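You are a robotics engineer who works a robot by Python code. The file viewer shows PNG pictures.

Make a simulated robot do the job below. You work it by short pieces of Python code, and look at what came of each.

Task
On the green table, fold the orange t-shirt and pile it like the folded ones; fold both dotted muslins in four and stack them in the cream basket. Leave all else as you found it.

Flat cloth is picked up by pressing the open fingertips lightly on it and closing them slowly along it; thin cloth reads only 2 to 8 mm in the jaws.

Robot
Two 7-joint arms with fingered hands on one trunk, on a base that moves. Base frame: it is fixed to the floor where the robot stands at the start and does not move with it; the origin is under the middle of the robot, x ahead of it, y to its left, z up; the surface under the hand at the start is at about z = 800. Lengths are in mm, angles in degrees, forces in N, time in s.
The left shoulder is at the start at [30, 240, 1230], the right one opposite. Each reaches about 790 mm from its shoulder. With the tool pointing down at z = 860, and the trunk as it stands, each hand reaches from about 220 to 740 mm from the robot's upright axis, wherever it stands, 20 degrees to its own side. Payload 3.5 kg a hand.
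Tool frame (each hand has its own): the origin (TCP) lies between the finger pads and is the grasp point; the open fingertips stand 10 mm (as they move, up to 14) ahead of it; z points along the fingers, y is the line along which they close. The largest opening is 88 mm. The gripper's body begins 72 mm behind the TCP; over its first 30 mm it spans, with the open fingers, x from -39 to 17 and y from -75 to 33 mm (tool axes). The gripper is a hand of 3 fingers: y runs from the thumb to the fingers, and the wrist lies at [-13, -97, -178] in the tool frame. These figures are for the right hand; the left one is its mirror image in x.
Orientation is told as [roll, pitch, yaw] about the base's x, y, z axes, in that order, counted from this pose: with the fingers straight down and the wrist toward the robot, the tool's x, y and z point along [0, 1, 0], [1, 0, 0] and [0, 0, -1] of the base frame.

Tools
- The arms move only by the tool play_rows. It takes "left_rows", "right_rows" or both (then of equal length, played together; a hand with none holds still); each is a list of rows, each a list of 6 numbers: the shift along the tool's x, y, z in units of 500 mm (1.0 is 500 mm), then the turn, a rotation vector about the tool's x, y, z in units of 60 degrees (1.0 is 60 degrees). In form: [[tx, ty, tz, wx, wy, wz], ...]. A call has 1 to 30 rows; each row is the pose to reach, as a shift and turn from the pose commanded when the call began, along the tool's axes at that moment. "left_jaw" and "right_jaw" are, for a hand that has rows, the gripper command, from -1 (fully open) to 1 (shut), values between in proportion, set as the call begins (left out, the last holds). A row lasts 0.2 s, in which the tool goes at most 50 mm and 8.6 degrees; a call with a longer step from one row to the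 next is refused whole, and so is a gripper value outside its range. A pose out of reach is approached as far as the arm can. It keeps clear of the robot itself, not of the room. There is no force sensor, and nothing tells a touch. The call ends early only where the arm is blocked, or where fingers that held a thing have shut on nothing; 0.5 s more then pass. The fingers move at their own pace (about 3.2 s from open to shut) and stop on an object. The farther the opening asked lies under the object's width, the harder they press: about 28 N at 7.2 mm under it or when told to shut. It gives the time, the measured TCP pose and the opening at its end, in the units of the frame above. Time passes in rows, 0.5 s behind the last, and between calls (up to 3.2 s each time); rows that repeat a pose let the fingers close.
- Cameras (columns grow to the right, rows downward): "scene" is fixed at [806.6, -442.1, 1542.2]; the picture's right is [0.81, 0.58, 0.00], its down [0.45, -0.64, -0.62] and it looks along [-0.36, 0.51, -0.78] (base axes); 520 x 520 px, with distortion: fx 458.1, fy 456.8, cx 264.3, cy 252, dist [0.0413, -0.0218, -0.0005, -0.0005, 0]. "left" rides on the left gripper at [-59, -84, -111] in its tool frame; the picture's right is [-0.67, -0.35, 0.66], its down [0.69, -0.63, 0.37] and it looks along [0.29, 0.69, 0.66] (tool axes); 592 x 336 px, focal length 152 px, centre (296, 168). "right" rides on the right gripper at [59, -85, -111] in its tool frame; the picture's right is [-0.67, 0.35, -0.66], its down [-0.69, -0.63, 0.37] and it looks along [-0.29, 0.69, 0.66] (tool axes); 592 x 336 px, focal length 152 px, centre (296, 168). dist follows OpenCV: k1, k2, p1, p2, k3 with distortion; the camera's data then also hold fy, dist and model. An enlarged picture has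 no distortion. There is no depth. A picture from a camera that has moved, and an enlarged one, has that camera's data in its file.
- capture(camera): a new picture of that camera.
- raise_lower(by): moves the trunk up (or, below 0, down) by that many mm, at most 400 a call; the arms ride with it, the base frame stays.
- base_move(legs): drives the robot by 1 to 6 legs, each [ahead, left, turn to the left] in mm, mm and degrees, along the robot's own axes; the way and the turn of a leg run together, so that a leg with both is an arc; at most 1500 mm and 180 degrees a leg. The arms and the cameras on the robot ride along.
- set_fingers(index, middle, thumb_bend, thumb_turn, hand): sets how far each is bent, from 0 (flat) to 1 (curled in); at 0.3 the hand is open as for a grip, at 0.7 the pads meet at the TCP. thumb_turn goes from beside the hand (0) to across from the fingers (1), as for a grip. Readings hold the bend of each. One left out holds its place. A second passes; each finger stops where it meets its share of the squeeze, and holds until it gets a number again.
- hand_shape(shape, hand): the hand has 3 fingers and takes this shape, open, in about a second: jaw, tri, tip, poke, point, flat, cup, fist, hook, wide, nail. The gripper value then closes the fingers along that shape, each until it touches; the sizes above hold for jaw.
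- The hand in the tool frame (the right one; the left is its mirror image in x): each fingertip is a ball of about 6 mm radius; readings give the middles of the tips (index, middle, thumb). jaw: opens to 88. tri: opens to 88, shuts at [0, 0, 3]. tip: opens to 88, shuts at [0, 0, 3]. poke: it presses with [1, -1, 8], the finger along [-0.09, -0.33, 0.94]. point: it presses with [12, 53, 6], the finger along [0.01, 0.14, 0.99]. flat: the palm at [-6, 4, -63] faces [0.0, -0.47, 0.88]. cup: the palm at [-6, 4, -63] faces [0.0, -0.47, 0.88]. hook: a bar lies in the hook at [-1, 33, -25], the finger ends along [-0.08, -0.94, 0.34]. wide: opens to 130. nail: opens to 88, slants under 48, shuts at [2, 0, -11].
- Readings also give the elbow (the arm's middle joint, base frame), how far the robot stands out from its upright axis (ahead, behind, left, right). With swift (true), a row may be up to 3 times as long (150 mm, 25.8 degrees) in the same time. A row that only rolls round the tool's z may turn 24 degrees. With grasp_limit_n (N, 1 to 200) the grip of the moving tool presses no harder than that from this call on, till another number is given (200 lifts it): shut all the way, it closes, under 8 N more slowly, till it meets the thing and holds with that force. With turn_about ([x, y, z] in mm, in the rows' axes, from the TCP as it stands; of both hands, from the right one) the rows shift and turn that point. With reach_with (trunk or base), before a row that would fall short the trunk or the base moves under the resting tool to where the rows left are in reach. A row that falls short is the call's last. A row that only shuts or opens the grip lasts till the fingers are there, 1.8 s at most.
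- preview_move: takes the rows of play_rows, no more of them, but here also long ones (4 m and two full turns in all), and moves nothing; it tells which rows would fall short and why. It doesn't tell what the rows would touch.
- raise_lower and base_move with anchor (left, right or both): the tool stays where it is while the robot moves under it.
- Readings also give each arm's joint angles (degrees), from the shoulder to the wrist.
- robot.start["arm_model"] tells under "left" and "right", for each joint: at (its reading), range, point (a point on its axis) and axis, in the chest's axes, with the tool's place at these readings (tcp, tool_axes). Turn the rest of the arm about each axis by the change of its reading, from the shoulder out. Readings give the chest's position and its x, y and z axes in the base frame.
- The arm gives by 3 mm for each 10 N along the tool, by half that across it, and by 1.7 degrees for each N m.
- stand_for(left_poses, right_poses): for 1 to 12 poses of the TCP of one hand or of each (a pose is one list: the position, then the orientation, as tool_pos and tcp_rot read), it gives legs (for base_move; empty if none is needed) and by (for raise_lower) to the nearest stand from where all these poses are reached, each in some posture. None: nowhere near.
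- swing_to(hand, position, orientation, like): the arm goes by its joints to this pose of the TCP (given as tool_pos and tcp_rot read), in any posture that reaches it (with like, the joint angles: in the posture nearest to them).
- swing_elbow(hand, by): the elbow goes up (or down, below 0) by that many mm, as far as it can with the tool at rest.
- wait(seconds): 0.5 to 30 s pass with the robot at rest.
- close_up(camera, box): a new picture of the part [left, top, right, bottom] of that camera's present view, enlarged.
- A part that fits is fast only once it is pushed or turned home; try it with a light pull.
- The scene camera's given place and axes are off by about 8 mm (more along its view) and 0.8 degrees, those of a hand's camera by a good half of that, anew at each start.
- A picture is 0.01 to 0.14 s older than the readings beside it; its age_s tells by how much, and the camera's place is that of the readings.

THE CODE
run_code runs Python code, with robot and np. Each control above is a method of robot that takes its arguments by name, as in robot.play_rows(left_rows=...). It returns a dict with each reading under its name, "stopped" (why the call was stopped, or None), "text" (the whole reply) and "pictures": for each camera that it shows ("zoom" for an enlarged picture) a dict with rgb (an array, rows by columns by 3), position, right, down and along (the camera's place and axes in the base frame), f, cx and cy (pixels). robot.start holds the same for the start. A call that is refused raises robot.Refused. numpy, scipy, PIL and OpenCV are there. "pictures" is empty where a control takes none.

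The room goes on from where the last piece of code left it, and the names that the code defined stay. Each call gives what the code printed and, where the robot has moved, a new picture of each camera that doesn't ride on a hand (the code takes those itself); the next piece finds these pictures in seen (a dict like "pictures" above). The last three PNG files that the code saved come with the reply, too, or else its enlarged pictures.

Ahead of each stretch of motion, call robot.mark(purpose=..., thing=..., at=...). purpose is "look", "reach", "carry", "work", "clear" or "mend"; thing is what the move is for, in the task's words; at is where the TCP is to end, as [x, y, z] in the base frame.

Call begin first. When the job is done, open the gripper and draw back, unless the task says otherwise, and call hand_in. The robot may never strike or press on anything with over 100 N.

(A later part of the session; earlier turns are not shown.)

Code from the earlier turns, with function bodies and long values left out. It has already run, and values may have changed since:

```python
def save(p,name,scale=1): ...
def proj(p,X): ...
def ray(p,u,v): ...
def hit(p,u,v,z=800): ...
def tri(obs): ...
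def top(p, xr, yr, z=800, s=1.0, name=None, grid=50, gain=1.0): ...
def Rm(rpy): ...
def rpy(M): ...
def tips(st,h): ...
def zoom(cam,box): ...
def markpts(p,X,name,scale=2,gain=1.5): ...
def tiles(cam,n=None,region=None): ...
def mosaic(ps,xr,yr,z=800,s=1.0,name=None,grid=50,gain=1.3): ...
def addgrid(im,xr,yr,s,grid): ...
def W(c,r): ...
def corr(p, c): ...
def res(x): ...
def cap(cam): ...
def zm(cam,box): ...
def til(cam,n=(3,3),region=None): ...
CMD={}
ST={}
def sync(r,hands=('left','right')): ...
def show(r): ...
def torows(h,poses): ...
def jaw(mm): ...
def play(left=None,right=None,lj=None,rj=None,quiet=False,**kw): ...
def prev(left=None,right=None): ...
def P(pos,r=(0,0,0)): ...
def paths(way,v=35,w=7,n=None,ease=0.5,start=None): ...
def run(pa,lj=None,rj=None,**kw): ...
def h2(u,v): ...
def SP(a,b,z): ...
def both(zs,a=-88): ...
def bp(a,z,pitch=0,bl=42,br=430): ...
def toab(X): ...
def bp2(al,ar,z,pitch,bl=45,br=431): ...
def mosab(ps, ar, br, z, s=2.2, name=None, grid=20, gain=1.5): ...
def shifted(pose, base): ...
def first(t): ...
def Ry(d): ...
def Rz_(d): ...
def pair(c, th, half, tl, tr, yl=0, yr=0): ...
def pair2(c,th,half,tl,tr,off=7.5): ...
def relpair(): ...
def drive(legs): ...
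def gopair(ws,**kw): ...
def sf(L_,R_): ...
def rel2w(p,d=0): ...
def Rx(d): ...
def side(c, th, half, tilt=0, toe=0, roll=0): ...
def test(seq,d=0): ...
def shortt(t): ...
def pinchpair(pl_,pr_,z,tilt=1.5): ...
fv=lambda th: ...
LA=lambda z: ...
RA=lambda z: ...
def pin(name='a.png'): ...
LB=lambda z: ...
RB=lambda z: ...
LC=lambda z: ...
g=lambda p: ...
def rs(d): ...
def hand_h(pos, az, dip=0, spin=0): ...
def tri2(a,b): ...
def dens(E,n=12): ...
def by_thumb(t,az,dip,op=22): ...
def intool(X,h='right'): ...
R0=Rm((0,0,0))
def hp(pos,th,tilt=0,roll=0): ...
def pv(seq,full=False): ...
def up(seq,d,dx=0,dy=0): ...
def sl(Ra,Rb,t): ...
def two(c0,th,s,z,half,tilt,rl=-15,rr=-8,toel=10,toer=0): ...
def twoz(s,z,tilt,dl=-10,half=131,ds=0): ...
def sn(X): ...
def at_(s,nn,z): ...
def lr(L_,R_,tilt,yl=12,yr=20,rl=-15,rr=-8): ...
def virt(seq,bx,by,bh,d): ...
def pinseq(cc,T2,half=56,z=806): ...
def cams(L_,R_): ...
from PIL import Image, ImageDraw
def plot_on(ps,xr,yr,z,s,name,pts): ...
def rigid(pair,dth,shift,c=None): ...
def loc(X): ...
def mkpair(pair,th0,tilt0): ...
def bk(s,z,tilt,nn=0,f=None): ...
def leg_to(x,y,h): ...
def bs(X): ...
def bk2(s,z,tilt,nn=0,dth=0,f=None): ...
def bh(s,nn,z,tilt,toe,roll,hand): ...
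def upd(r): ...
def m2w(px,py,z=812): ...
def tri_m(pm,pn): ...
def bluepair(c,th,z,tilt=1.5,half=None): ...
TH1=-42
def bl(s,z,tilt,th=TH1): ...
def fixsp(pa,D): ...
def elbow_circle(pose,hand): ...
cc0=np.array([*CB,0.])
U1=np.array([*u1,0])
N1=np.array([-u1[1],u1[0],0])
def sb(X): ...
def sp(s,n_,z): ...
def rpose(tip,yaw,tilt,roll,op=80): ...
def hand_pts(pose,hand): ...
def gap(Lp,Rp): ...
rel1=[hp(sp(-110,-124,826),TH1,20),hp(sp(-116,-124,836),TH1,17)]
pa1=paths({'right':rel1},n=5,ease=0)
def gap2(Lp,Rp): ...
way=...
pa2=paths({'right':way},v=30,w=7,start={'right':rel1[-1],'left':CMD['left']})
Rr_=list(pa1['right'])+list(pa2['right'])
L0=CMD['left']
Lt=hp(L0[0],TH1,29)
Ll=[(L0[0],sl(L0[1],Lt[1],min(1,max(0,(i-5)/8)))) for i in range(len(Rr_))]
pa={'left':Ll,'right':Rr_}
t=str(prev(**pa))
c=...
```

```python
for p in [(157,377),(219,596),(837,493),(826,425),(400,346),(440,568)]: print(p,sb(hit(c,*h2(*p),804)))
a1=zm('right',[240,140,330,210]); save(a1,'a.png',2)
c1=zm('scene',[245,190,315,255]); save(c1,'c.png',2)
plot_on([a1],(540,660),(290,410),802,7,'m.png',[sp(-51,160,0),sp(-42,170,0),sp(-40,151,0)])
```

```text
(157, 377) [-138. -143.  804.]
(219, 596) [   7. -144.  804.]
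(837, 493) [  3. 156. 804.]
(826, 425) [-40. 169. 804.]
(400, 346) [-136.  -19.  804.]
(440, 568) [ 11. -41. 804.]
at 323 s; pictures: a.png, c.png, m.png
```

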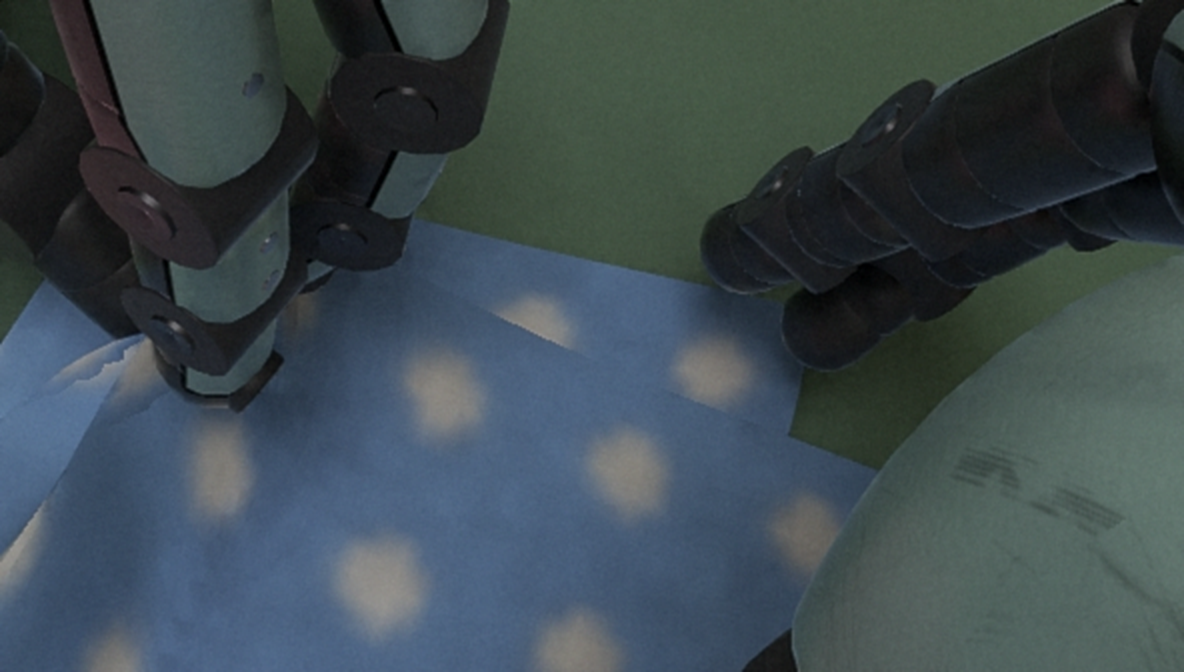

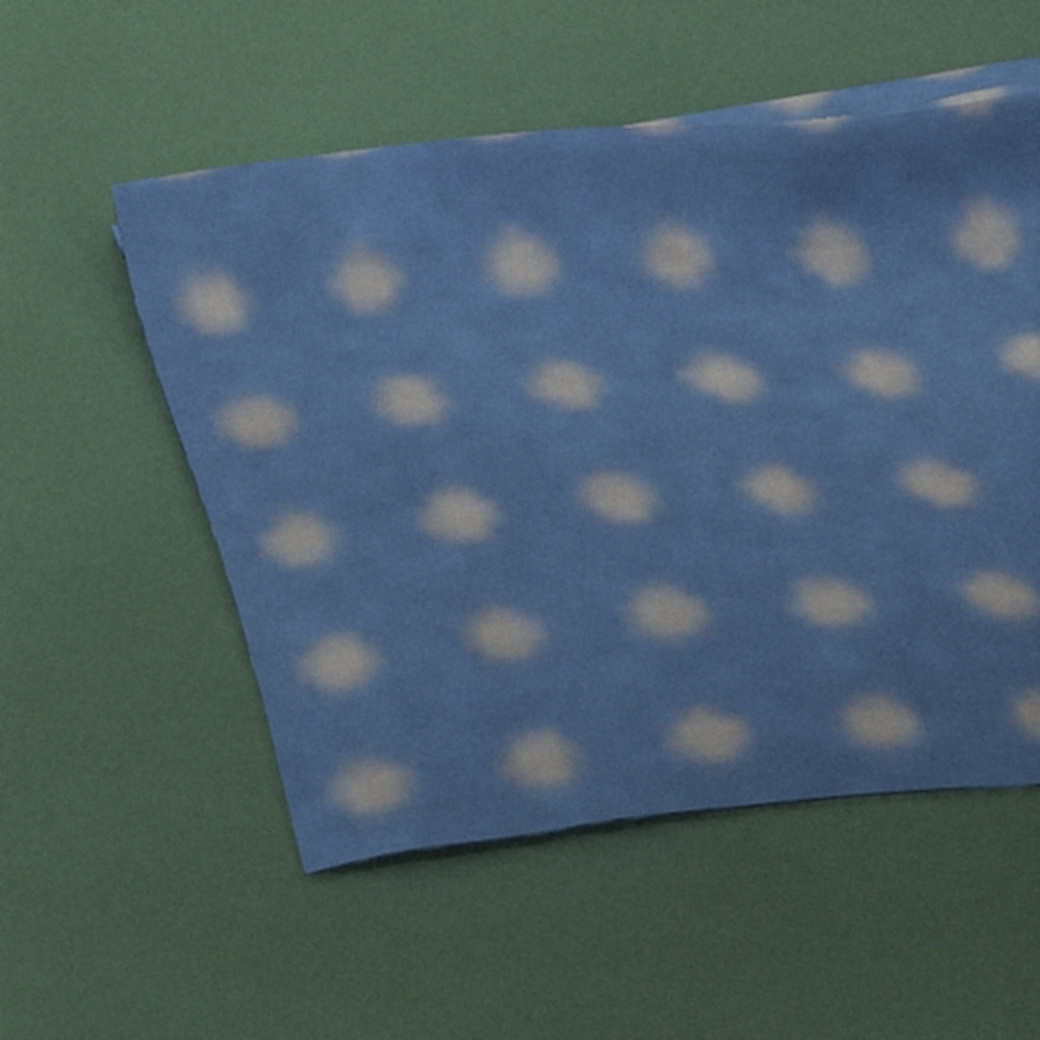

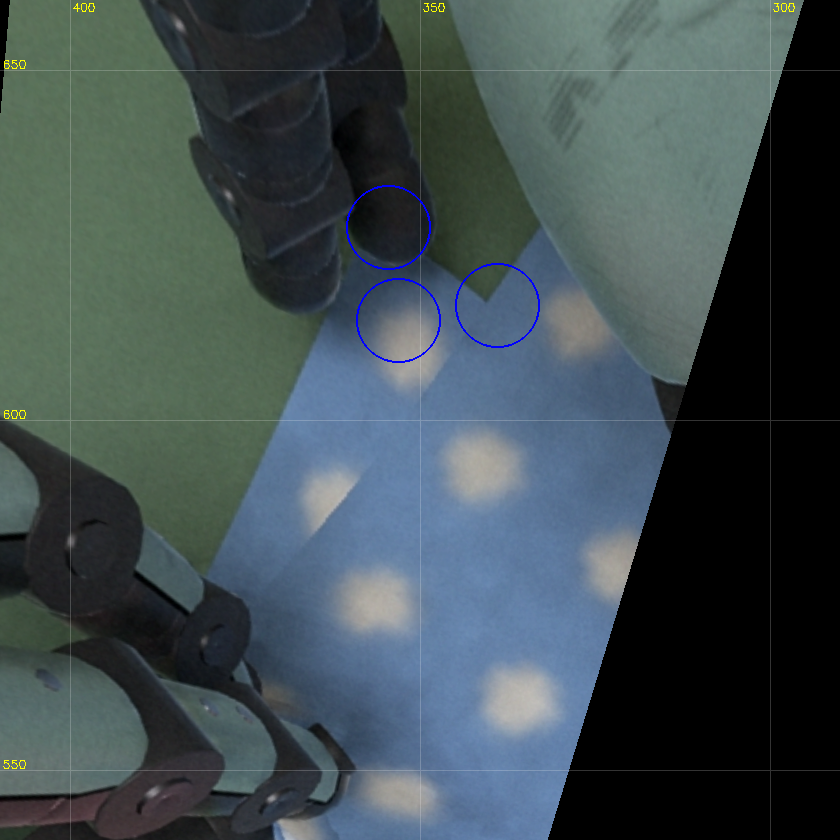

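```python
pa=paths({'right':[rpose(sp(-48,160.5,811),42,-7,18),rpose(sp(-49,160.5,804.5),42,-7,18)]},v=8)
r=run(pa); print([sb(x) for x in tips(ST,'right')],tips(ST,'right')[:,2])
gv=ST['right_tool_pos'][2]-CMD['right'][0][2]; print(gv)
if gv>1.5:
    pa=paths({'right':[rpose(sp(-32,160.5,804.5),41,-7,18),rpose(sp(-15,161,804.5),40,-7,17)]},v=6)
    t=str(prev(**pa)); print(len(pa['right']),t[:30])
    if t.startswith('every'):
        r=run(pa); print([sb(x) for x in tips(ST,'right')],ST['left_fingertips'])
        c=zm('scene',[220,120,440,340]); save(c,'c.png',2)
        a1=zm('right',[170,110,350,260]); save(a1,'a.png',2); b=cap('left'); save(b,'b.png',2)
```

```text
t 323.7 stopped: None base [-17.8, 228.3, 5.7]
  left [547.9, 364.9, 823.8] [0.1, -28.9, -42.2] open 0.0 err [-1.37  1.74  2.8 ]
  right [577.6, 328.8, 818.7] [17.9, 6.8, 41.8] open 80.4 err [0.33 0.89 2.69]
[array([-63., 163., 810.]), array([-50., 161., 807.]), array([-67.,  71., 823.])] [810.28 807.18 822.63]
2.690206142137299
7 every row is in reach
right fi
t 325.5 stopped: None base [-17.8, 228.3, 5.7]
  left [548.4, 364.8, 823.4] [0.1, -29.0, -42.2] open 0.0 err [-0.87  1.64  2.4 ]
  right [602.6, 310.1, 818.7] [17.0, 6.6, 40.0] open 80.4 err [0.63 3.14 2.83]
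[array([-30., 166., 810.]), array([-17., 163., 807.]), array([-37.,  74., 822.])] [[-5.8, 1.6, 2.9], [10.1, -1.3, 4.2], [0.4, -12.3, 3.5]]
at 326 s; pictures: scene, c.png, a.png, b.png
```

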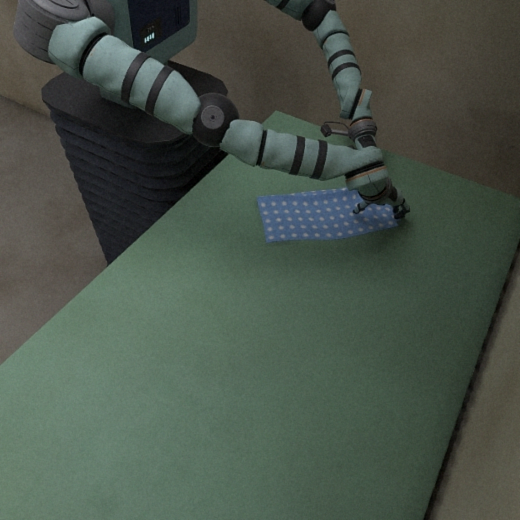

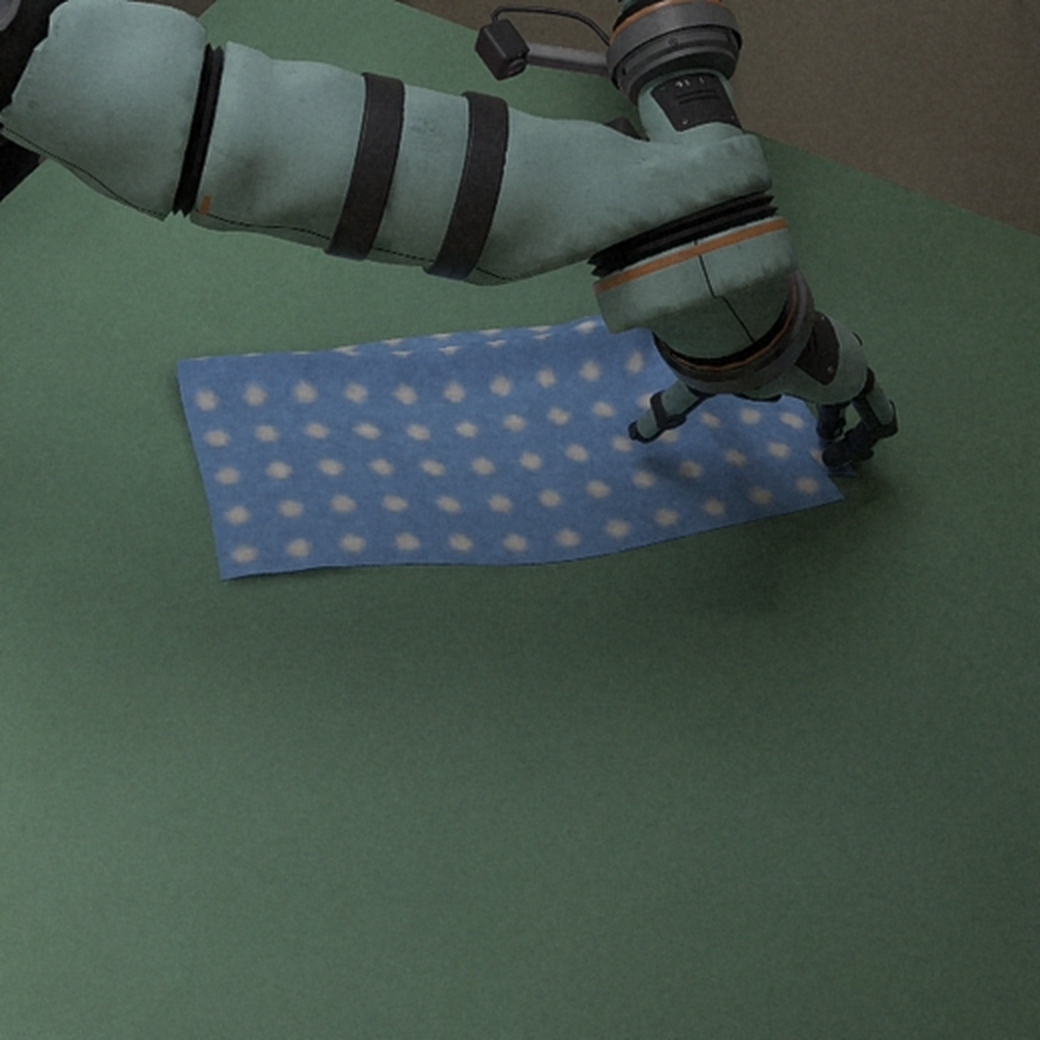

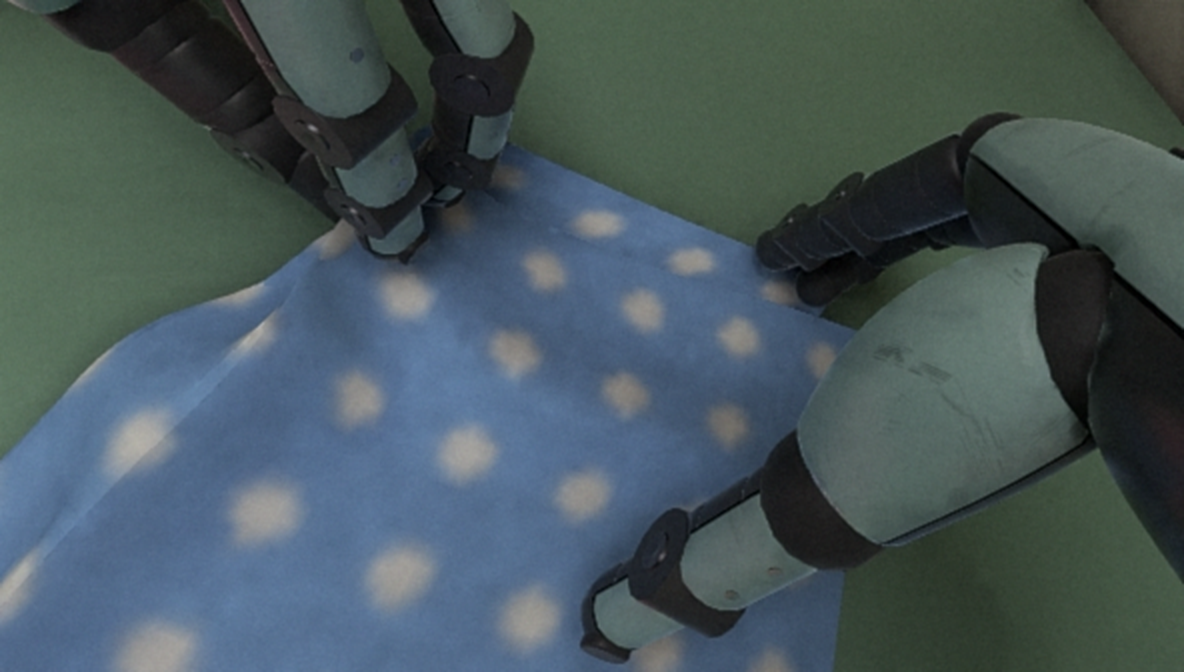

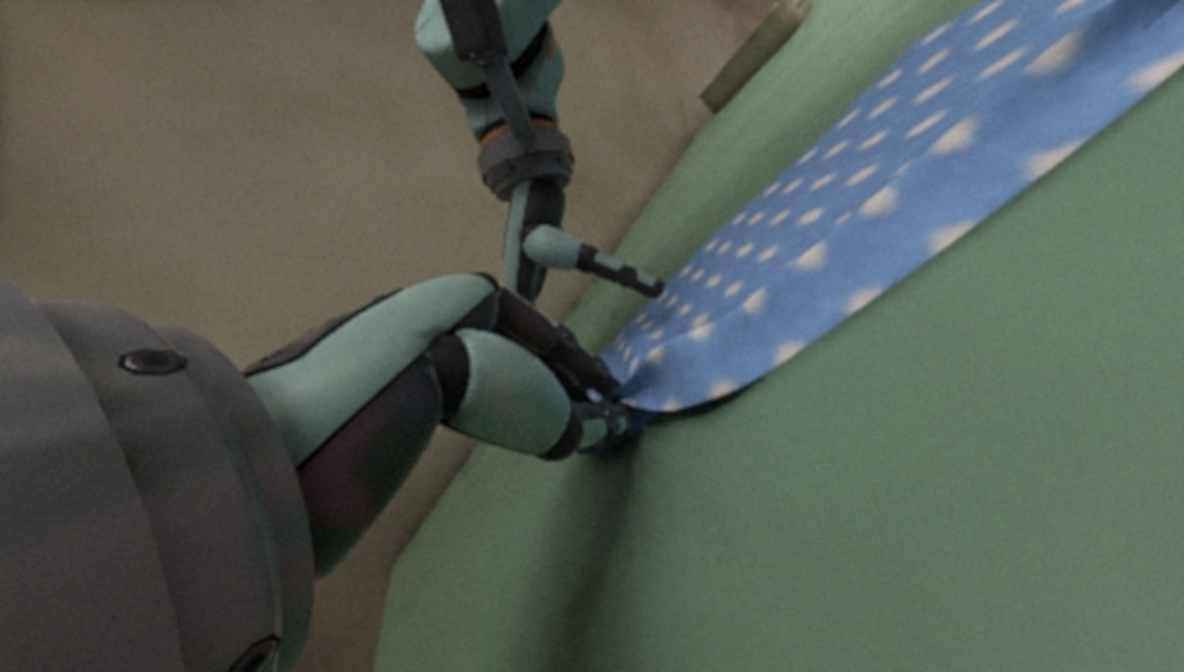

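```python
for nm,p in [('Rfold',(178,361)),('Ropen',(222,580)),('Lopen top',(844,499)),('Lopen bot',(860,473)),('c5r0',(514,542)),('c6r0',(568,538)),('c5r3',(466,429)),('c6r3',(514,423)),('c5r2',(483,466)),('c6r2',(530,461)),('edge',(540,564)),('foldmid',(470,333))]:
    X=hit(c,*h2(*p),805); print(nm,np.round(X),sb(X))
```

```text
Rfold [349. 201. 805.] [-146. -130.  805.]
Ropen [450.  97. 805.] [  -2. -140.  805.]
Lopen top [656. 311. 805.] [  9. 157. 805.]
Lopen bot [655. 331. 805.] [ -6. 171. 805.]
c5r0 [545. 195. 805.] [  3.  -4. 805.]
c6r0 [564. 212. 805.] [  6.  22. 805.]
c5r3 [489. 245. 805.] [-72.  -4. 805.]
c6r3 [505. 262. 805.] [-71.  20. 805.]
c5r2 [508. 229. 805.] [-46.  -3. 805.]
c6r2 [525. 245. 805.] [-45.  20. 805.]
edge [561. 191. 805.] [ 18.   4. 805.]
foldmid [455. 305. 805.] [-137.   18.  805.]
at 326 s; pictures: none, as the robot has not moved
```

```python
pa={'right':[rpose(sp(-10,160,804.5),40,-7,17),rpose(sp(-5,159,804.5),40,-7,17),rpose(sp(-5,159,812),40,-7,17)]}
r=run(pa)
TH2=48; C2=sp(-58,16,0)[:2]
fin=side((*C2,836),TH2,49,1.5,9,9)
Lw=[hp(sp(-110,124,826),TH1,26),hp(sp(-117,124,838),TH1,21)]
Rw=[rpose(sp(-4,148,828),42,-6,16),rpose(sp(0,125,850),46,-4,14)]
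pa1=paths({'left':Lw,'right':Rw},n=5,ease=0)
Lw2=[hp(sp(-135,112,872),-30,12,-3),hp(sp(-135,65,880),8,4,-8),hp(sp(-115,25,860),35,1.5,-9),fin[0]]
Rw2=[(sp(2,55,872),Rz_(52)@Ry(2)@Rx(12)@R0),(sp(0,28,872),fin[1][1]),(sp(-6,18,856),fin[1][1]),fin[1]]
pa2=paths({'left':Lw2,'right':Rw2},v=30,w=7,start={'left':Lw[-1],'right':Rw[-1]})
pa={k:list(pa1[k])+list(pa2[k]) for k in pa1}
print([int(gap(l,x)) for l,x in zip(pa['left'],pa['right'])])
t=str(prev(**pa)); print(len(pa['right']),t[:260])
print(elbow_circle(fin[0],'left'))
```

```text
t 327.5 stopped: None base [-17.8, 228.3, 5.7]
  left [549.1, 365.0, 823.3] [0.1, -28.9, -42.2] open 0.0 err [-0.17  1.84  2.3 ]
  right [609.2, 300.2, 823.5] [16.9, 7.1, 39.9] open 81.5 err [1.13 1.42 0.13]
[56, 58, 60, 62, 66, 73, 81, 88, 93, 96, 97, 95, 92, 89, 78, 60, 43, 27, 14, 3]
20 every row is in reach
left fingertips at the last pose, as now bent (base frame): [[479.0, 282.0, 835.0], [469.0, 293.0, 832.0], [467.0, 279.0, 834.0]]
right fingertips at the last pose, as now bent (base frame): [[569.0, 260.0, 835.0], [581.0, 252.0, 833.0], 
(314, 290, [(0, (136, 394, 918), 129), (20, (174, 448, 928), 129), (40, (216, 490, 959), 159), (60, (256, 516, 1006), 206)])
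at 327 s; pictures: scene
```

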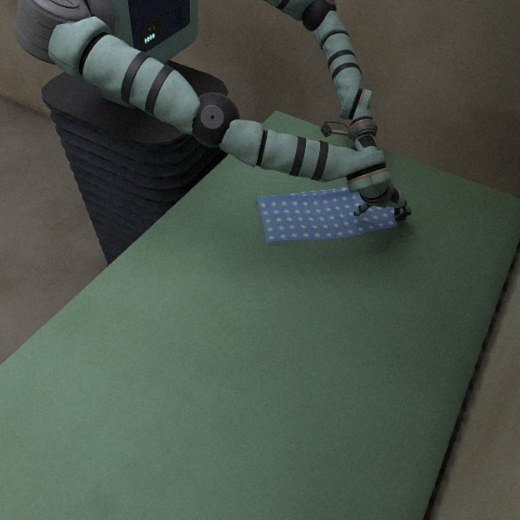

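```python
robot.mark(purpose='reach',thing='blue dotted muslin',at=[round(float(v)) for v in (fin[1][0][0],fin[1][0][1],809)])
r=run(pa,lj=jaw(68),rj=jaw(68))
print([sb(x) for x in tips(ST,'left')],[sb(x) for x in tips(ST,'right')],ST['left_elbow'])
c=zm('scene',[220,120,440,340]); save(c,'c.png',2)
a=cap('right'); b=cap('left')
def splot(p,name,pts,z=805,sc=3.2,sr=(-190,60),nr=(-170,200)):
    H=int((sr[1]-sr[0])*sc); W=int((nr[1]-nr[0])*sc)
    S,N=np.meshgrid(sr[1]-np.arange(H)/sc,nr[1]-np.arange(W)/sc,indexing='ij')
    X=cc0+S[...,None]*U1+N[...,None]*N1+np.array([0,0,z])
    uv=np.array(proj(p,X.reshape(-1,3))).reshape(H,W,2).astype(np.float32)
    import cv2
    im=cv2.remap(p['rgb'],uv[...,0],uv[...,1],cv2.INTER_CUBIC)
    im=Image.fromarray(np.clip(im*1.4,0,255).astype(np.uint8)); d=ImageDraw.Draw(im)
    for s_ in range(-150,60,50): d.line([0,(sr[1]-s_)*sc,W,(sr[1]-s_)*sc],fill=(200,200,200)); d.text((2,(sr[1]-s_)*sc),str(s_),fill=(255,255,0))
    for n_ in range(-150,200,50): d.line([(nr[1]-n_)*sc,0,(nr[1]-n_)*sc,H],fill=(200,200,200)); d.text(((nr[1]-n_)*sc+2,2),str(n_),fill=(255,255,0))
    for Xp in pts:
        s_,n_=(np.array(Xp)-cc0)@U1,(np.array(Xp)-cc0)@N1; px,py=(nr[1]-n_)*sc,(sr[1]-s_)*sc
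        d.ellipse([px-6*sc,py-6*sc,px+6*sc,py+6*sc],outline=(255,0,0),width=2)
    im.save(name)
pts=list(tips(ST,'left'))+list(tips(ST,'right'))+[ST['left_tool_pos'],ST['right_tool_pos']]
splot(a,'a.png',pts); splot(c,'b.png',pts)
```

```text
t 332.5 stopped: None base [-17.8, 228.3, 5.7]
  left [475.8, 284.6, 837.5] [-8.4, -1.6, 38.7] open 69.1 err [-0.39  1.11  1.5 ]
  right [548.6, 217.4, 837.0] [8.8, -1.6, 57.0] open 69.1 err [-0.42 -0.51  1.  ]
[array([-96.,  55., 837.]), array([-110.,   57.,  835.]), array([-115.,  -24.,  834.])] [array([-21.,  54., 836.]), array([ -6.,  56., 834.]), array([ -3., -25., 833.])] [216.0, 488.0, 954.0]
at 332 s; pictures: scene, c.png, a.png, b.png
```

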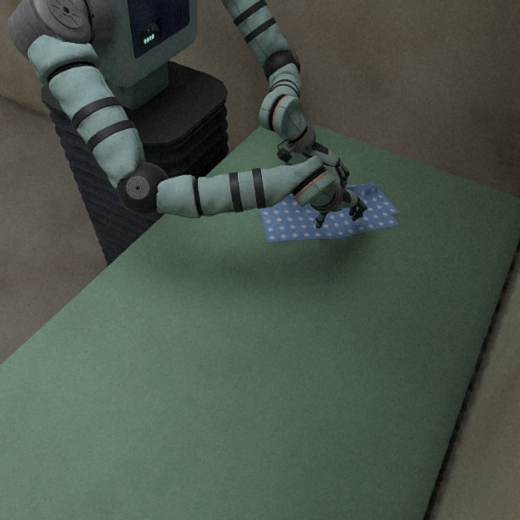

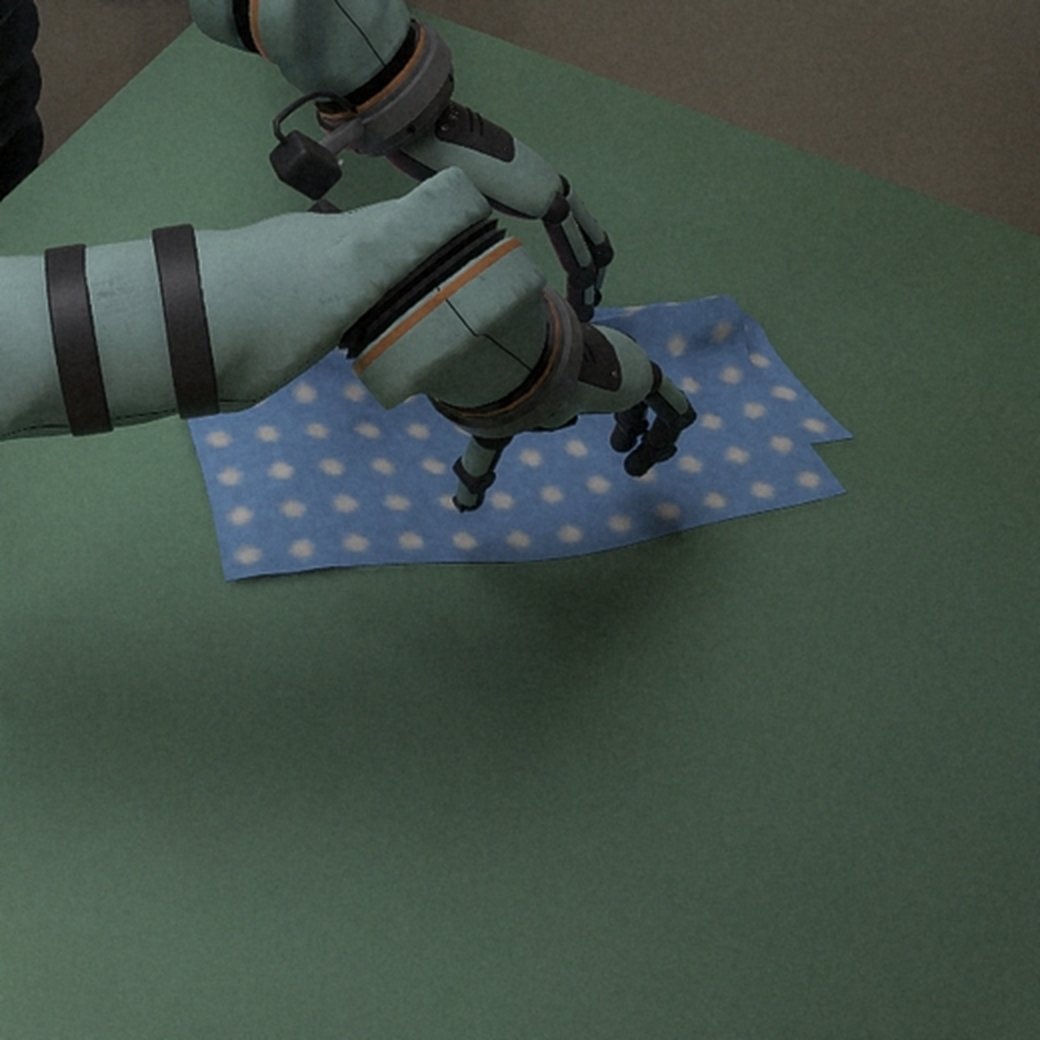

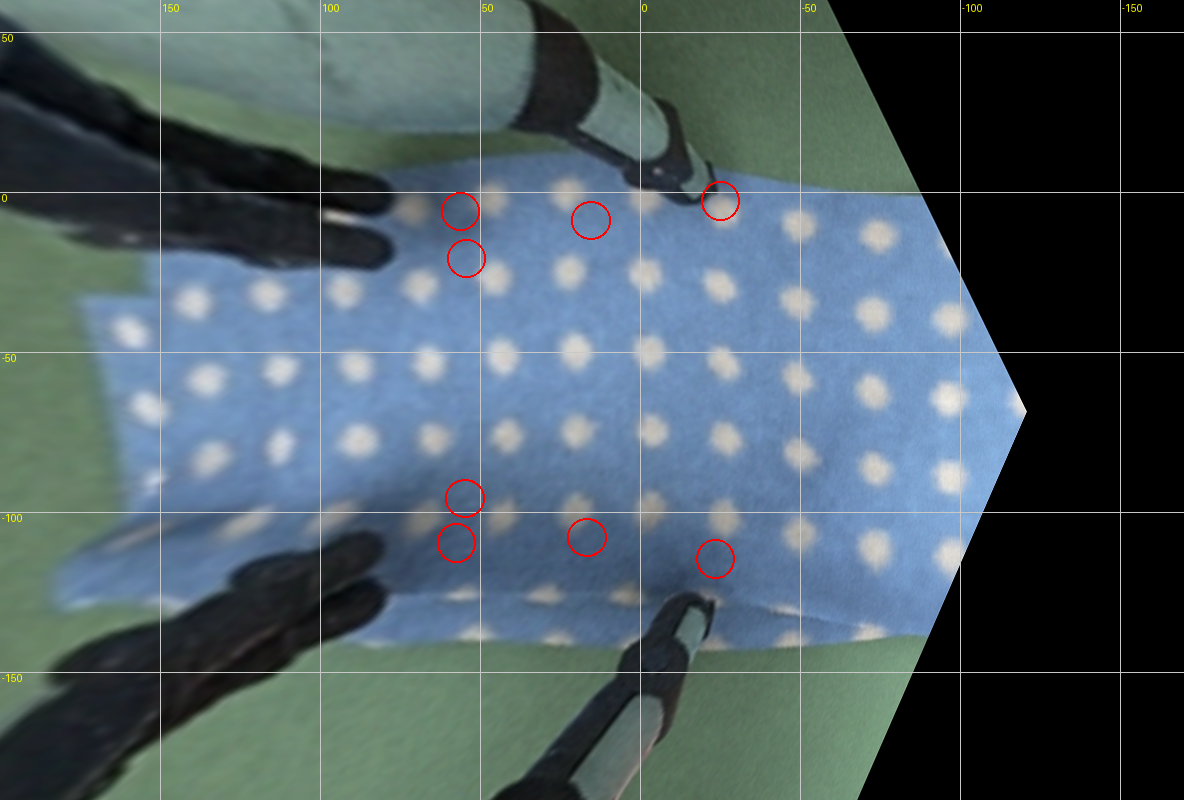

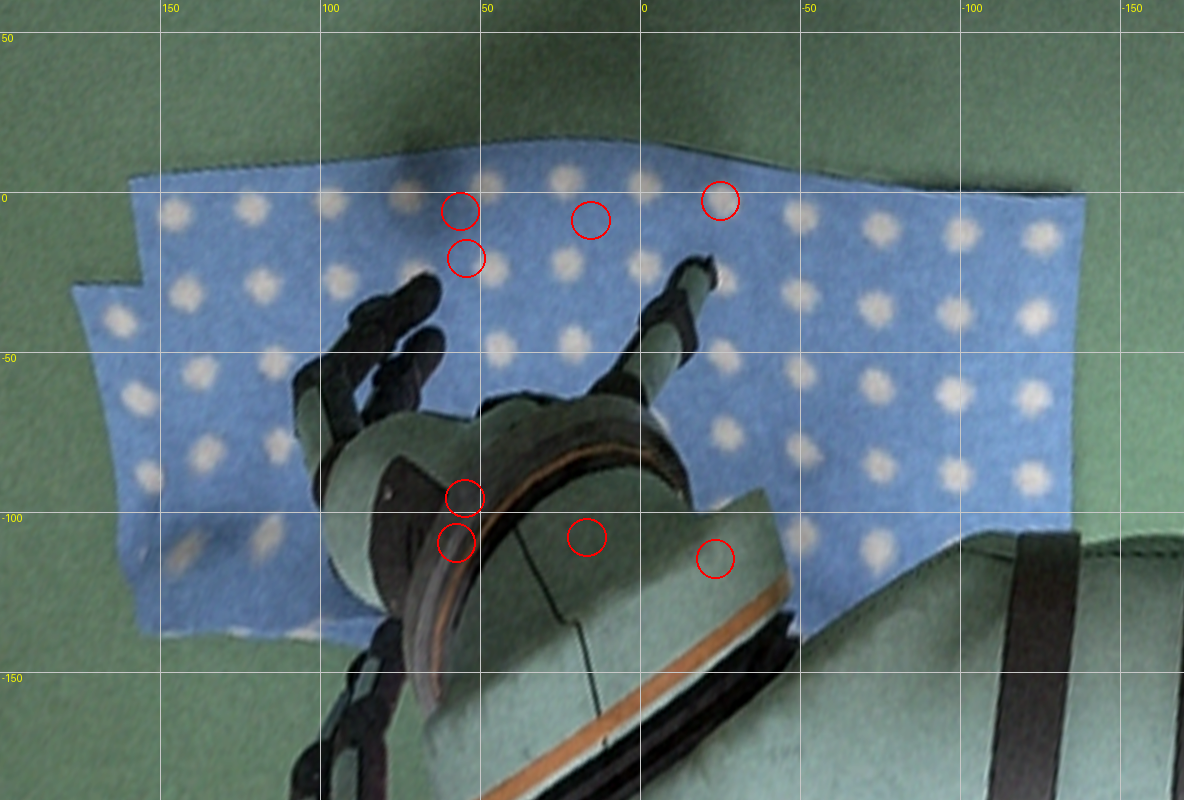

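```python
c1=zm('scene',[350,170,410,235]); save(c1,'c.png',2)
a1=zm('right',[200,60,330,190]); save(a1,'a.png',2)
b1=zm('left',[255,80,385,210]); save(b1,'b.png',2)
```

```text
at 332 s; pictures: c.png, a.png, b.png
```

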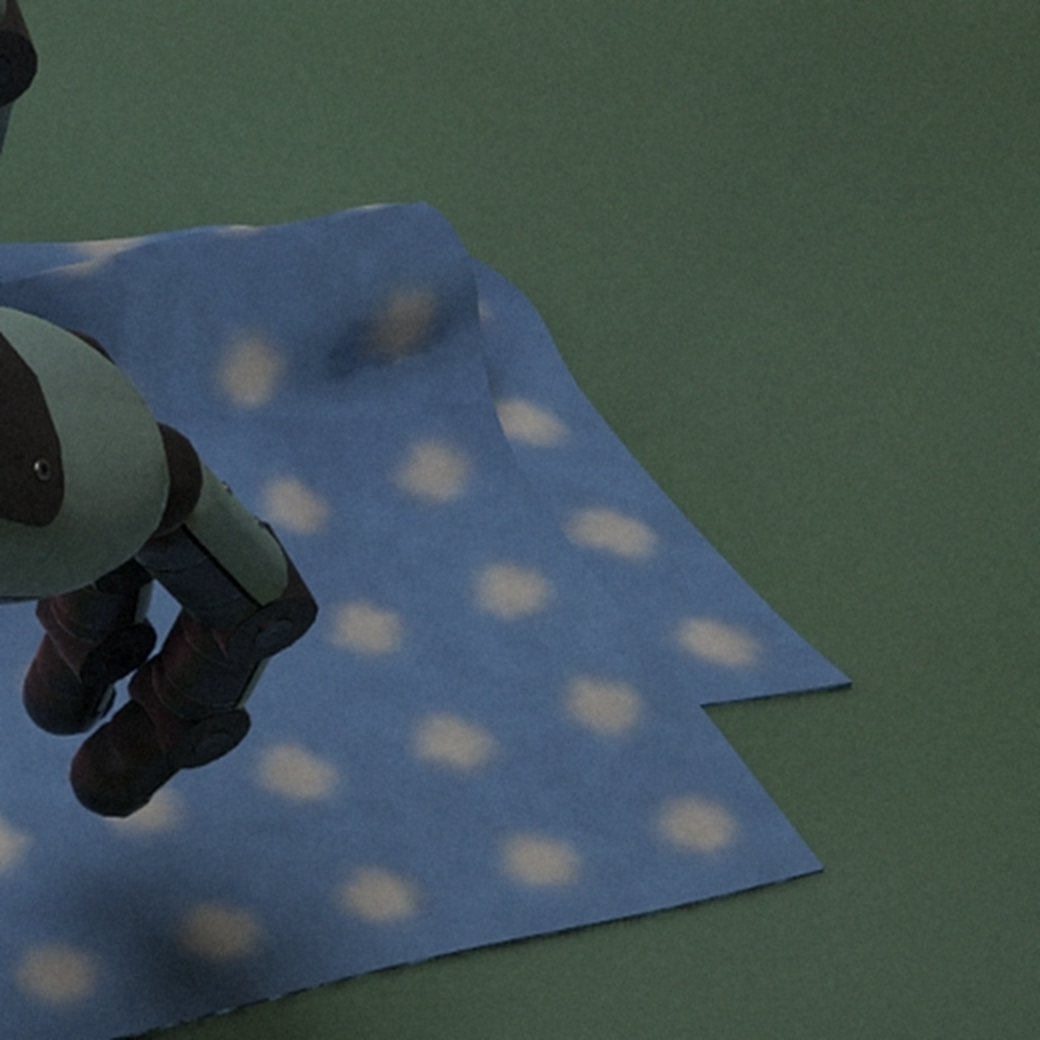

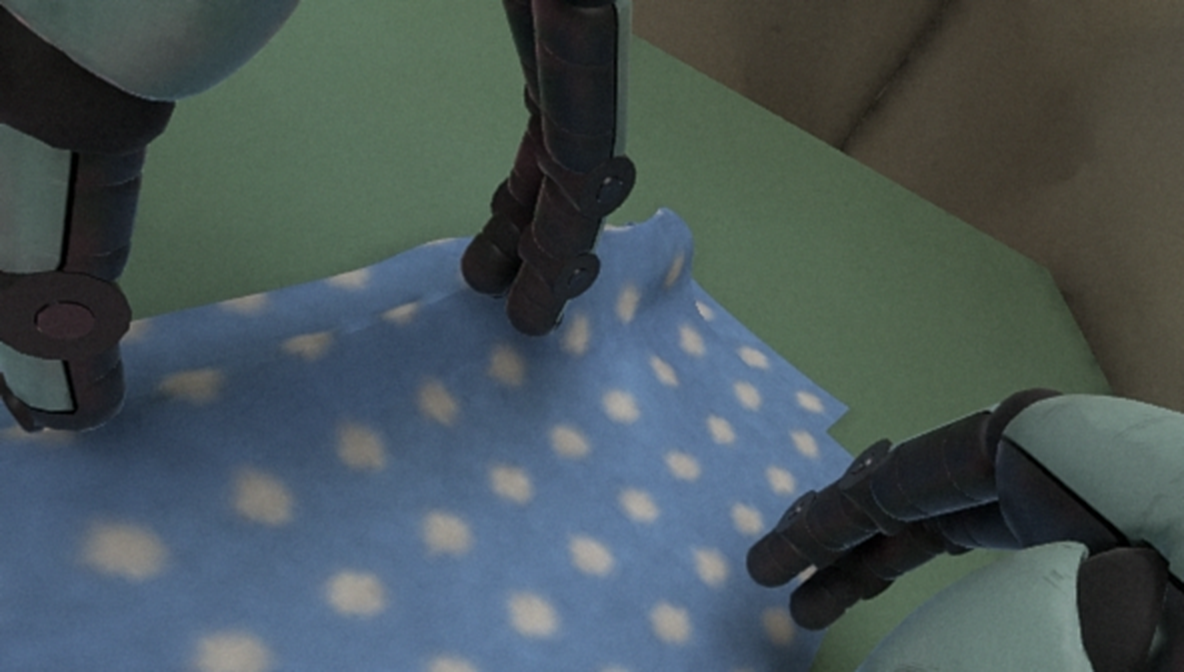

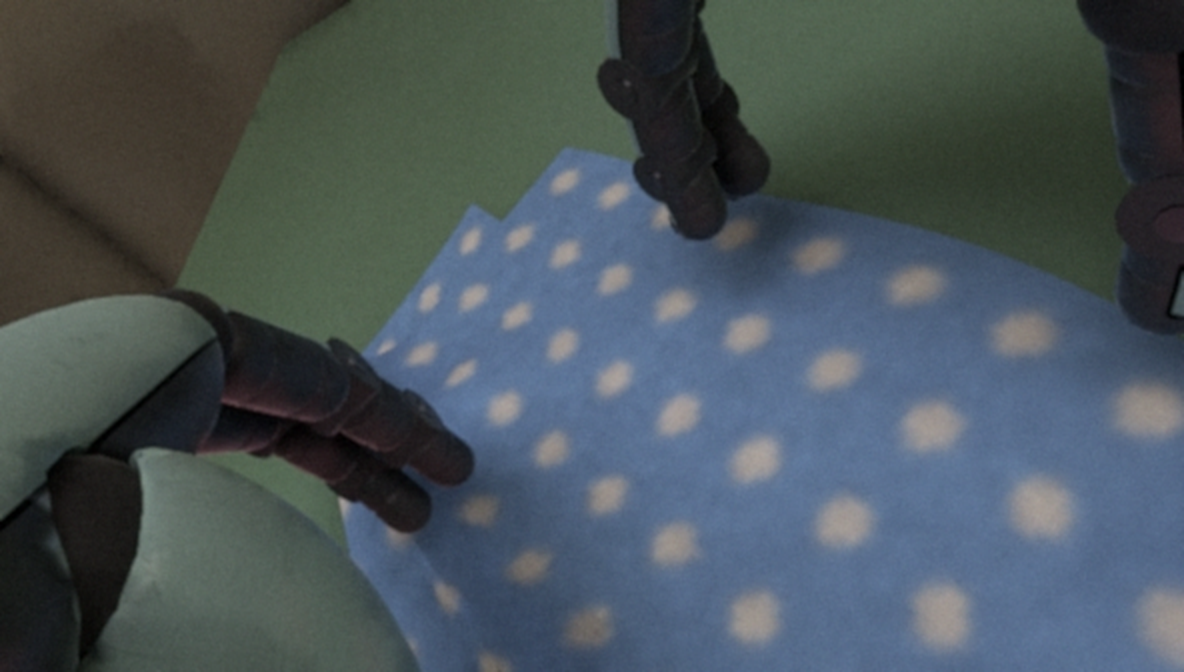

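```python
for nm,pc,pa_ in [('tip',(428,203),(663,209)),('r4c11',(405,323),(675,268)),('r4c10',(250,370),(627,303)),('r3c11',(433,471),(692,340)),('r0c11 bottom',(716,642),(810,402)),('r2 bottom',(530,420),(704,311)),('corner bottom',(851,684),(848,408)),('notch',(703,705),(830,431)),('crest10',(240,229),(615,228))]:
    X,e=tri([(c1,*h2(*pc)),(a1,*h2(*pa_))]); print(nm,sb(X),round(float(e[0]),1))
# lower and upper ridge further along, from both hand cameras
print(sb(hit(a1,*h2(435,241),815)),sb(hit(a1,*h2(350,278),815)),sb(hit(a1,*h2(402,313),815)))
```

```text
tip [-116.  144.  825.] 0.3
r4c11 [-100.  136.  818.] 0.4
r4c10 [-99. 112. 813.] 0.1
r3c11 [-83. 136. 804.] 0.1
r0c11 bottom [-43. 164. 802.] 0.0
r2 bottom [-90. 154. 804.] 0.4
corner bottom [-32. 181. 801.] 0.3
notch [-30. 157. 804.] 0.5
crest10 [-113.  113.  828.] 0.2
[-134.   71.  815.] [-130.   43.  815.] [-119.   46.  815.]
at 332 s; pictures: none, as the robot has not moved
```

```python
mL=np.array(ST['left_fingertips'][1]); mR=np.array(ST['right_fingertips'][1]); print(mL,mR)
def lpose(tip,yaw,tilt,roll):
    R=Rz_(yaw)@Ry(-tilt)@Rx(roll)@R0
    return (np.array(tip)-R@mL,R)
def rpose(tip,yaw,tilt,roll):
    R=Rz_(yaw)@Ry(-tilt)@Rx(roll)@R0
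    return (np.array(tip)-R@mR,R)
Lw=[lpose(sp(-113,95,846),36,-2,-12),lpose(sp(-113,128,840),34,-3,-14),lpose(sp(-120,129,819.5),34,-3,-14)]
Rw=[rpose(sp(-12,120,846),50,-4,13),rpose(sp(-32,168,828),44,-8,17),rpose(sp(-39,171.5,804.5),43,-8,18)]
pa=paths({'left':Lw,'right':Rw},v=18,w=6)
print([int(gap(l,x)) for l,x in zip(pa['left'],pa['right'])],gap2(Lw[-1],Rw[-1]))
print([sb(Lw[-1][0]+Lw[-1][1]@np.array(t_)) for t_ in ST['left_fingertips']],[sb(Rw[-1][0]+Rw[-1][1]@np.array(t_)) for t_ in ST['right_fingertips']])
print(pv([(Lw[-1],Rw[-1]),(Lw[-1],rpose(sp(-2,164,804.5),39,-8,17))]))
t=str(prev(**pa)); print(len(pa['right']),t[:200])
```

```text
[ 8.7 39.8  2.7] [-9.7 39.7  2.4]
[5, 9, 12, 16, 19, 22, 21, 19, 19, 20] [(20, 2, 0), (31, 0, 0), (37, 1, 0)]
[array([-107.,  126.,  823.]), array([-120.,  129.,  820.]), array([-132.,   49.,  826.])] [array([-53., 174., 809.]), array([-39., 172., 804.]), array([-55.,  93., 818.])]
R 1, 2 the arm is stretched 11.0
10 right hand would fall short: row 8, 9, 10 (row 8: the arm is stretched; short by 5.0 mm and 1.0 degrees; the last pose is in reach with the trunk moved by -100.0 mm; with reach_with the robot looks fo
at 332 s; pictures: scene
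```

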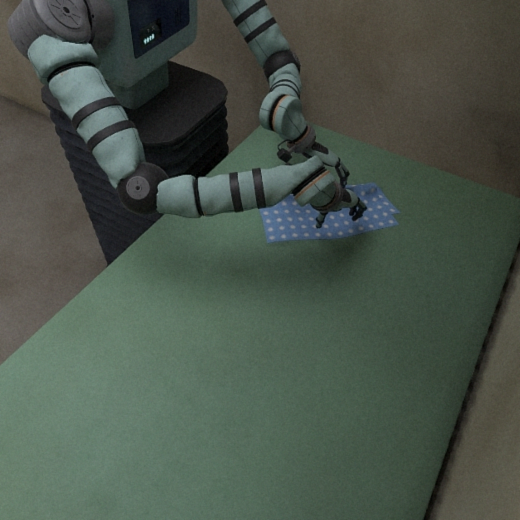

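```python
mR=np.array([-9.5,48.5,2.2])
for yaw,tilt,roll in [(40,-5,15),(36,-5,15),(32,-5,15),(36,-4,12),(30,-6,16)]:
    Rq=[rpose(sp(-39,171.5,804.5),yaw,tilt,roll),rpose(sp(-2,164,804.5),yaw-2,tilt,roll)]
    print(yaw,tilt,roll,pv([(Lw[0],rpose(sp(-12,120,846),48,-3,13)),(Lw[-1],Rq[0]),(Lw[-1],Rq[1])]),gap2(Lw[-1],Rq[0]),sb(Rq[0][0]+Rq[0][1]@np.array([0,-49,1.])),sb(Rq[0][0]+Rq[0][1]@np.array([5,48.5,2.5])))
```

```text
40 -5 15 OK [(6, 2, 0), (14, 0, 0), (20, 1, 0)] [-61.  77. 817.] [-53. 174. 808.]
36 -5 15 OK [(-1, 2, 0), (16, 0, 0), (18, 1, 0)] [-68.  79. 817.] [-53. 175. 808.]
32 -5 15 OK [(-8, 2, 0), (17, 1, 0), (20, 0, 0)] [-74.  81. 817.] [-52. 176. 808.]
36 -4 12 OK [(-7, 2, 0), (15, 0, 0), (15, 1, 0)] [-68.  78. 814.] [-53. 175. 807.]
30 -6 16 OK [(-9, 2, 0), (19, 1, 0), (23, 0, 0)] [-77.  82. 818.] [-52. 176. 808.]
at 332 s; pictures: scene
```

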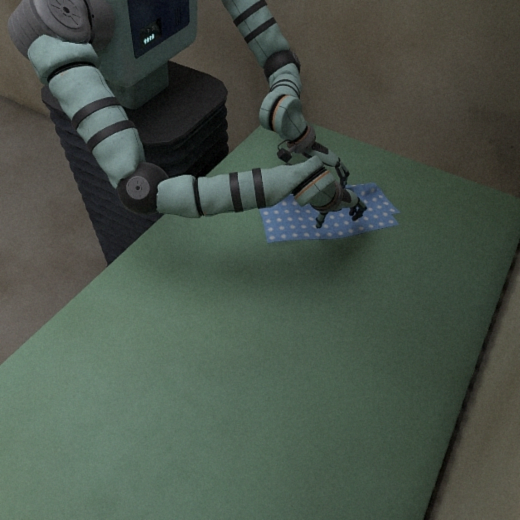

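```python
Lw=[lpose(sp(-113,95,846),36,-2,-14),lpose(sp(-113,128,840),33,-3,-18),lpose(sp(-120,129,818.5),33,-3,-19)]
Rw=[rpose(sp(-12,125,846),49,-3,13),rpose(sp(-32,168,828),42,-5,15),rpose(sp(-38,171.5,804.5),40,-5,15)]
pa=paths({'left':Lw,'right':Rw},v=18,w=6)
print([int(gap(l,x)) for l,x in zip(pa['left'],pa['right'])])
t=str(prev(**pa)); print(len(pa['right']),t[:200])
if t.startswith('every'):
    robot.mark(purpose='mend',thing='blue dotted muslin',at=[round(float(v)) for v in Rw[-1][0]])
    r=run(pa,rj=jaw(86))
    print([sb(x) for x in tips(ST,'left')],[sb(x) for x in tips(ST,'right')])
    a1=zm('right',[200,100,340,220]); save(a1,'a.png',2)
    b1=zm('left',[230,100,370,230]); save(b1,'b.png',2)
```

```text
[6, 9, 13, 16, 16, 14, 14, 16, 17, 19]
10 every row is in reach
left fingertips at the last pose, as now bent (base frame): [[549.0, 367.0, 825.0], [542.0, 378.0, 820.0], [479.0, 327.0, 827.0]]
right fingertips at the last pose, as now bent (
t 335.0 stopped: None base [-17.8, 228.3, 5.7]
  left [512.6, 350.6, 828.0] [-18.9, 2.8, 32.7] open 69.1 err [-0.44  2.09  2.04]
  right [589.7, 329.6, 816.3] [14.9, 4.5, 40.0] open 84.0 err [0.42 0.93 3.01]
[array([-108.,  127.,  825.]), array([-122.,  130.,  821.]), array([-135.,   51.,  827.])] [array([-53., 174., 812.]), array([-38., 173., 806.]), array([-61.,  78., 818.])]
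at 335 s; pictures: scene, a.png, b.png
```

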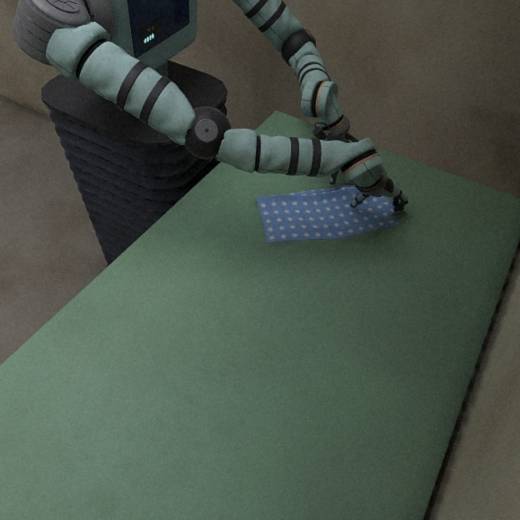

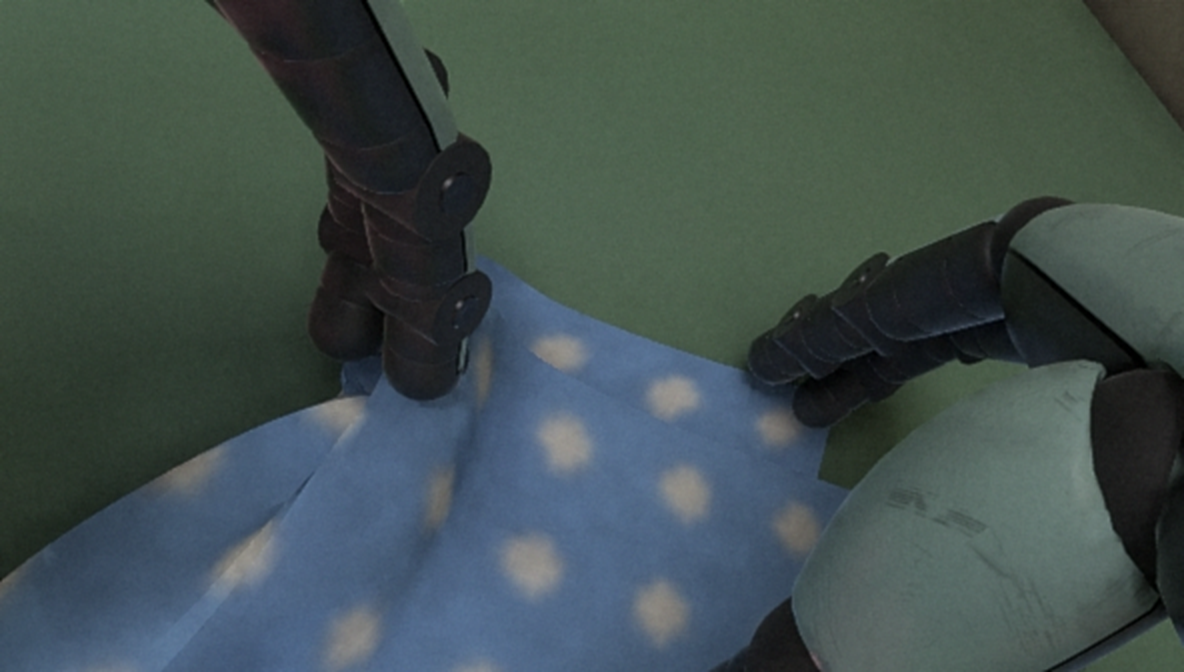

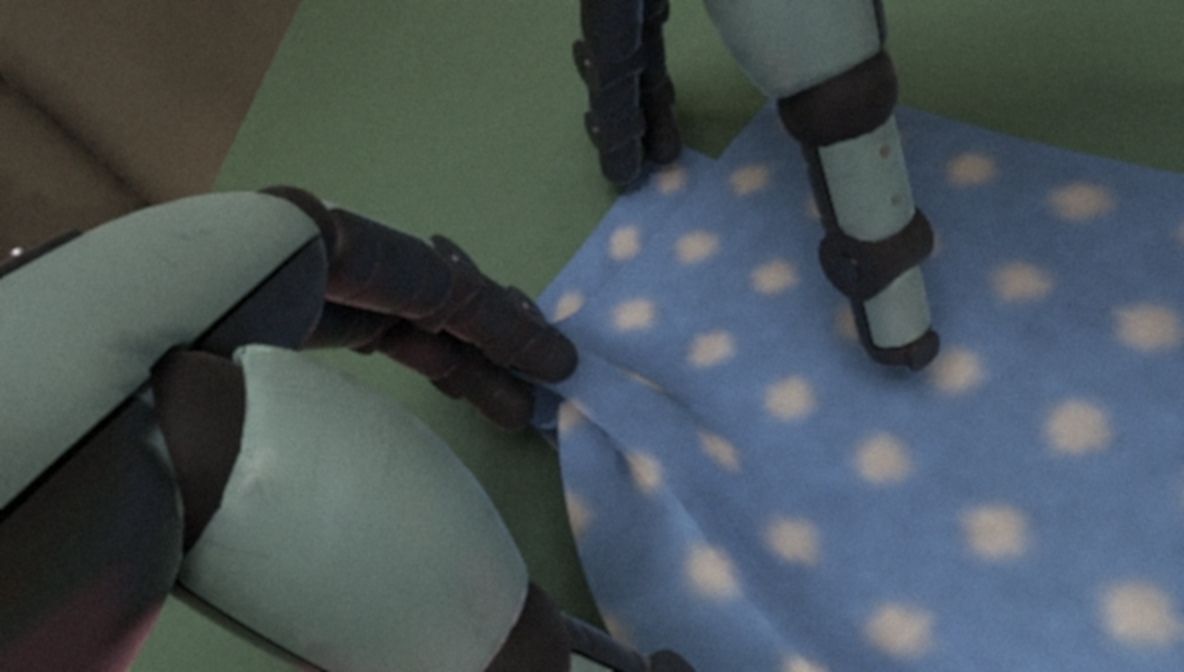

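```python
pa=paths({'right':[rpose(sp(-20,168,804.5),39,-5,15),rpose(sp(-2,164,804.5),38,-5,15)]},v=7)
t=str(prev(**pa)); print(len(pa['right']),t[:30])
if t.startswith('every'):
    r=run(pa); print([sb(x) for x in tips(ST,'right')])
    a1=zm('right',[170,100,350,240]); save(a1,'a.png',2)
    b1=zm('left',[230,80,400,250]); save(b1,'b.png',2)
    c=zm('scene',[220,120,440,340]); save(c,'c.png',2)
```

```text
6 every row is in reach
right fi
t 336.6 stopped: None base [-17.8, 228.3, 5.7]
  left [512.7, 350.9, 828.1] [-18.9, 2.8, 32.7] open 69.1 err [-0.34  2.39  2.14]
  right [611.2, 303.4, 816.2] [14.7, 4.2, 38.4] open 84.2 err [1.01 2.9  2.91]
[array([-18., 169., 812.]), array([ -3., 167., 807.]), array([-29.,  73., 817.])]
at 337 s; pictures: scene, a.png, b.png, c.png
```

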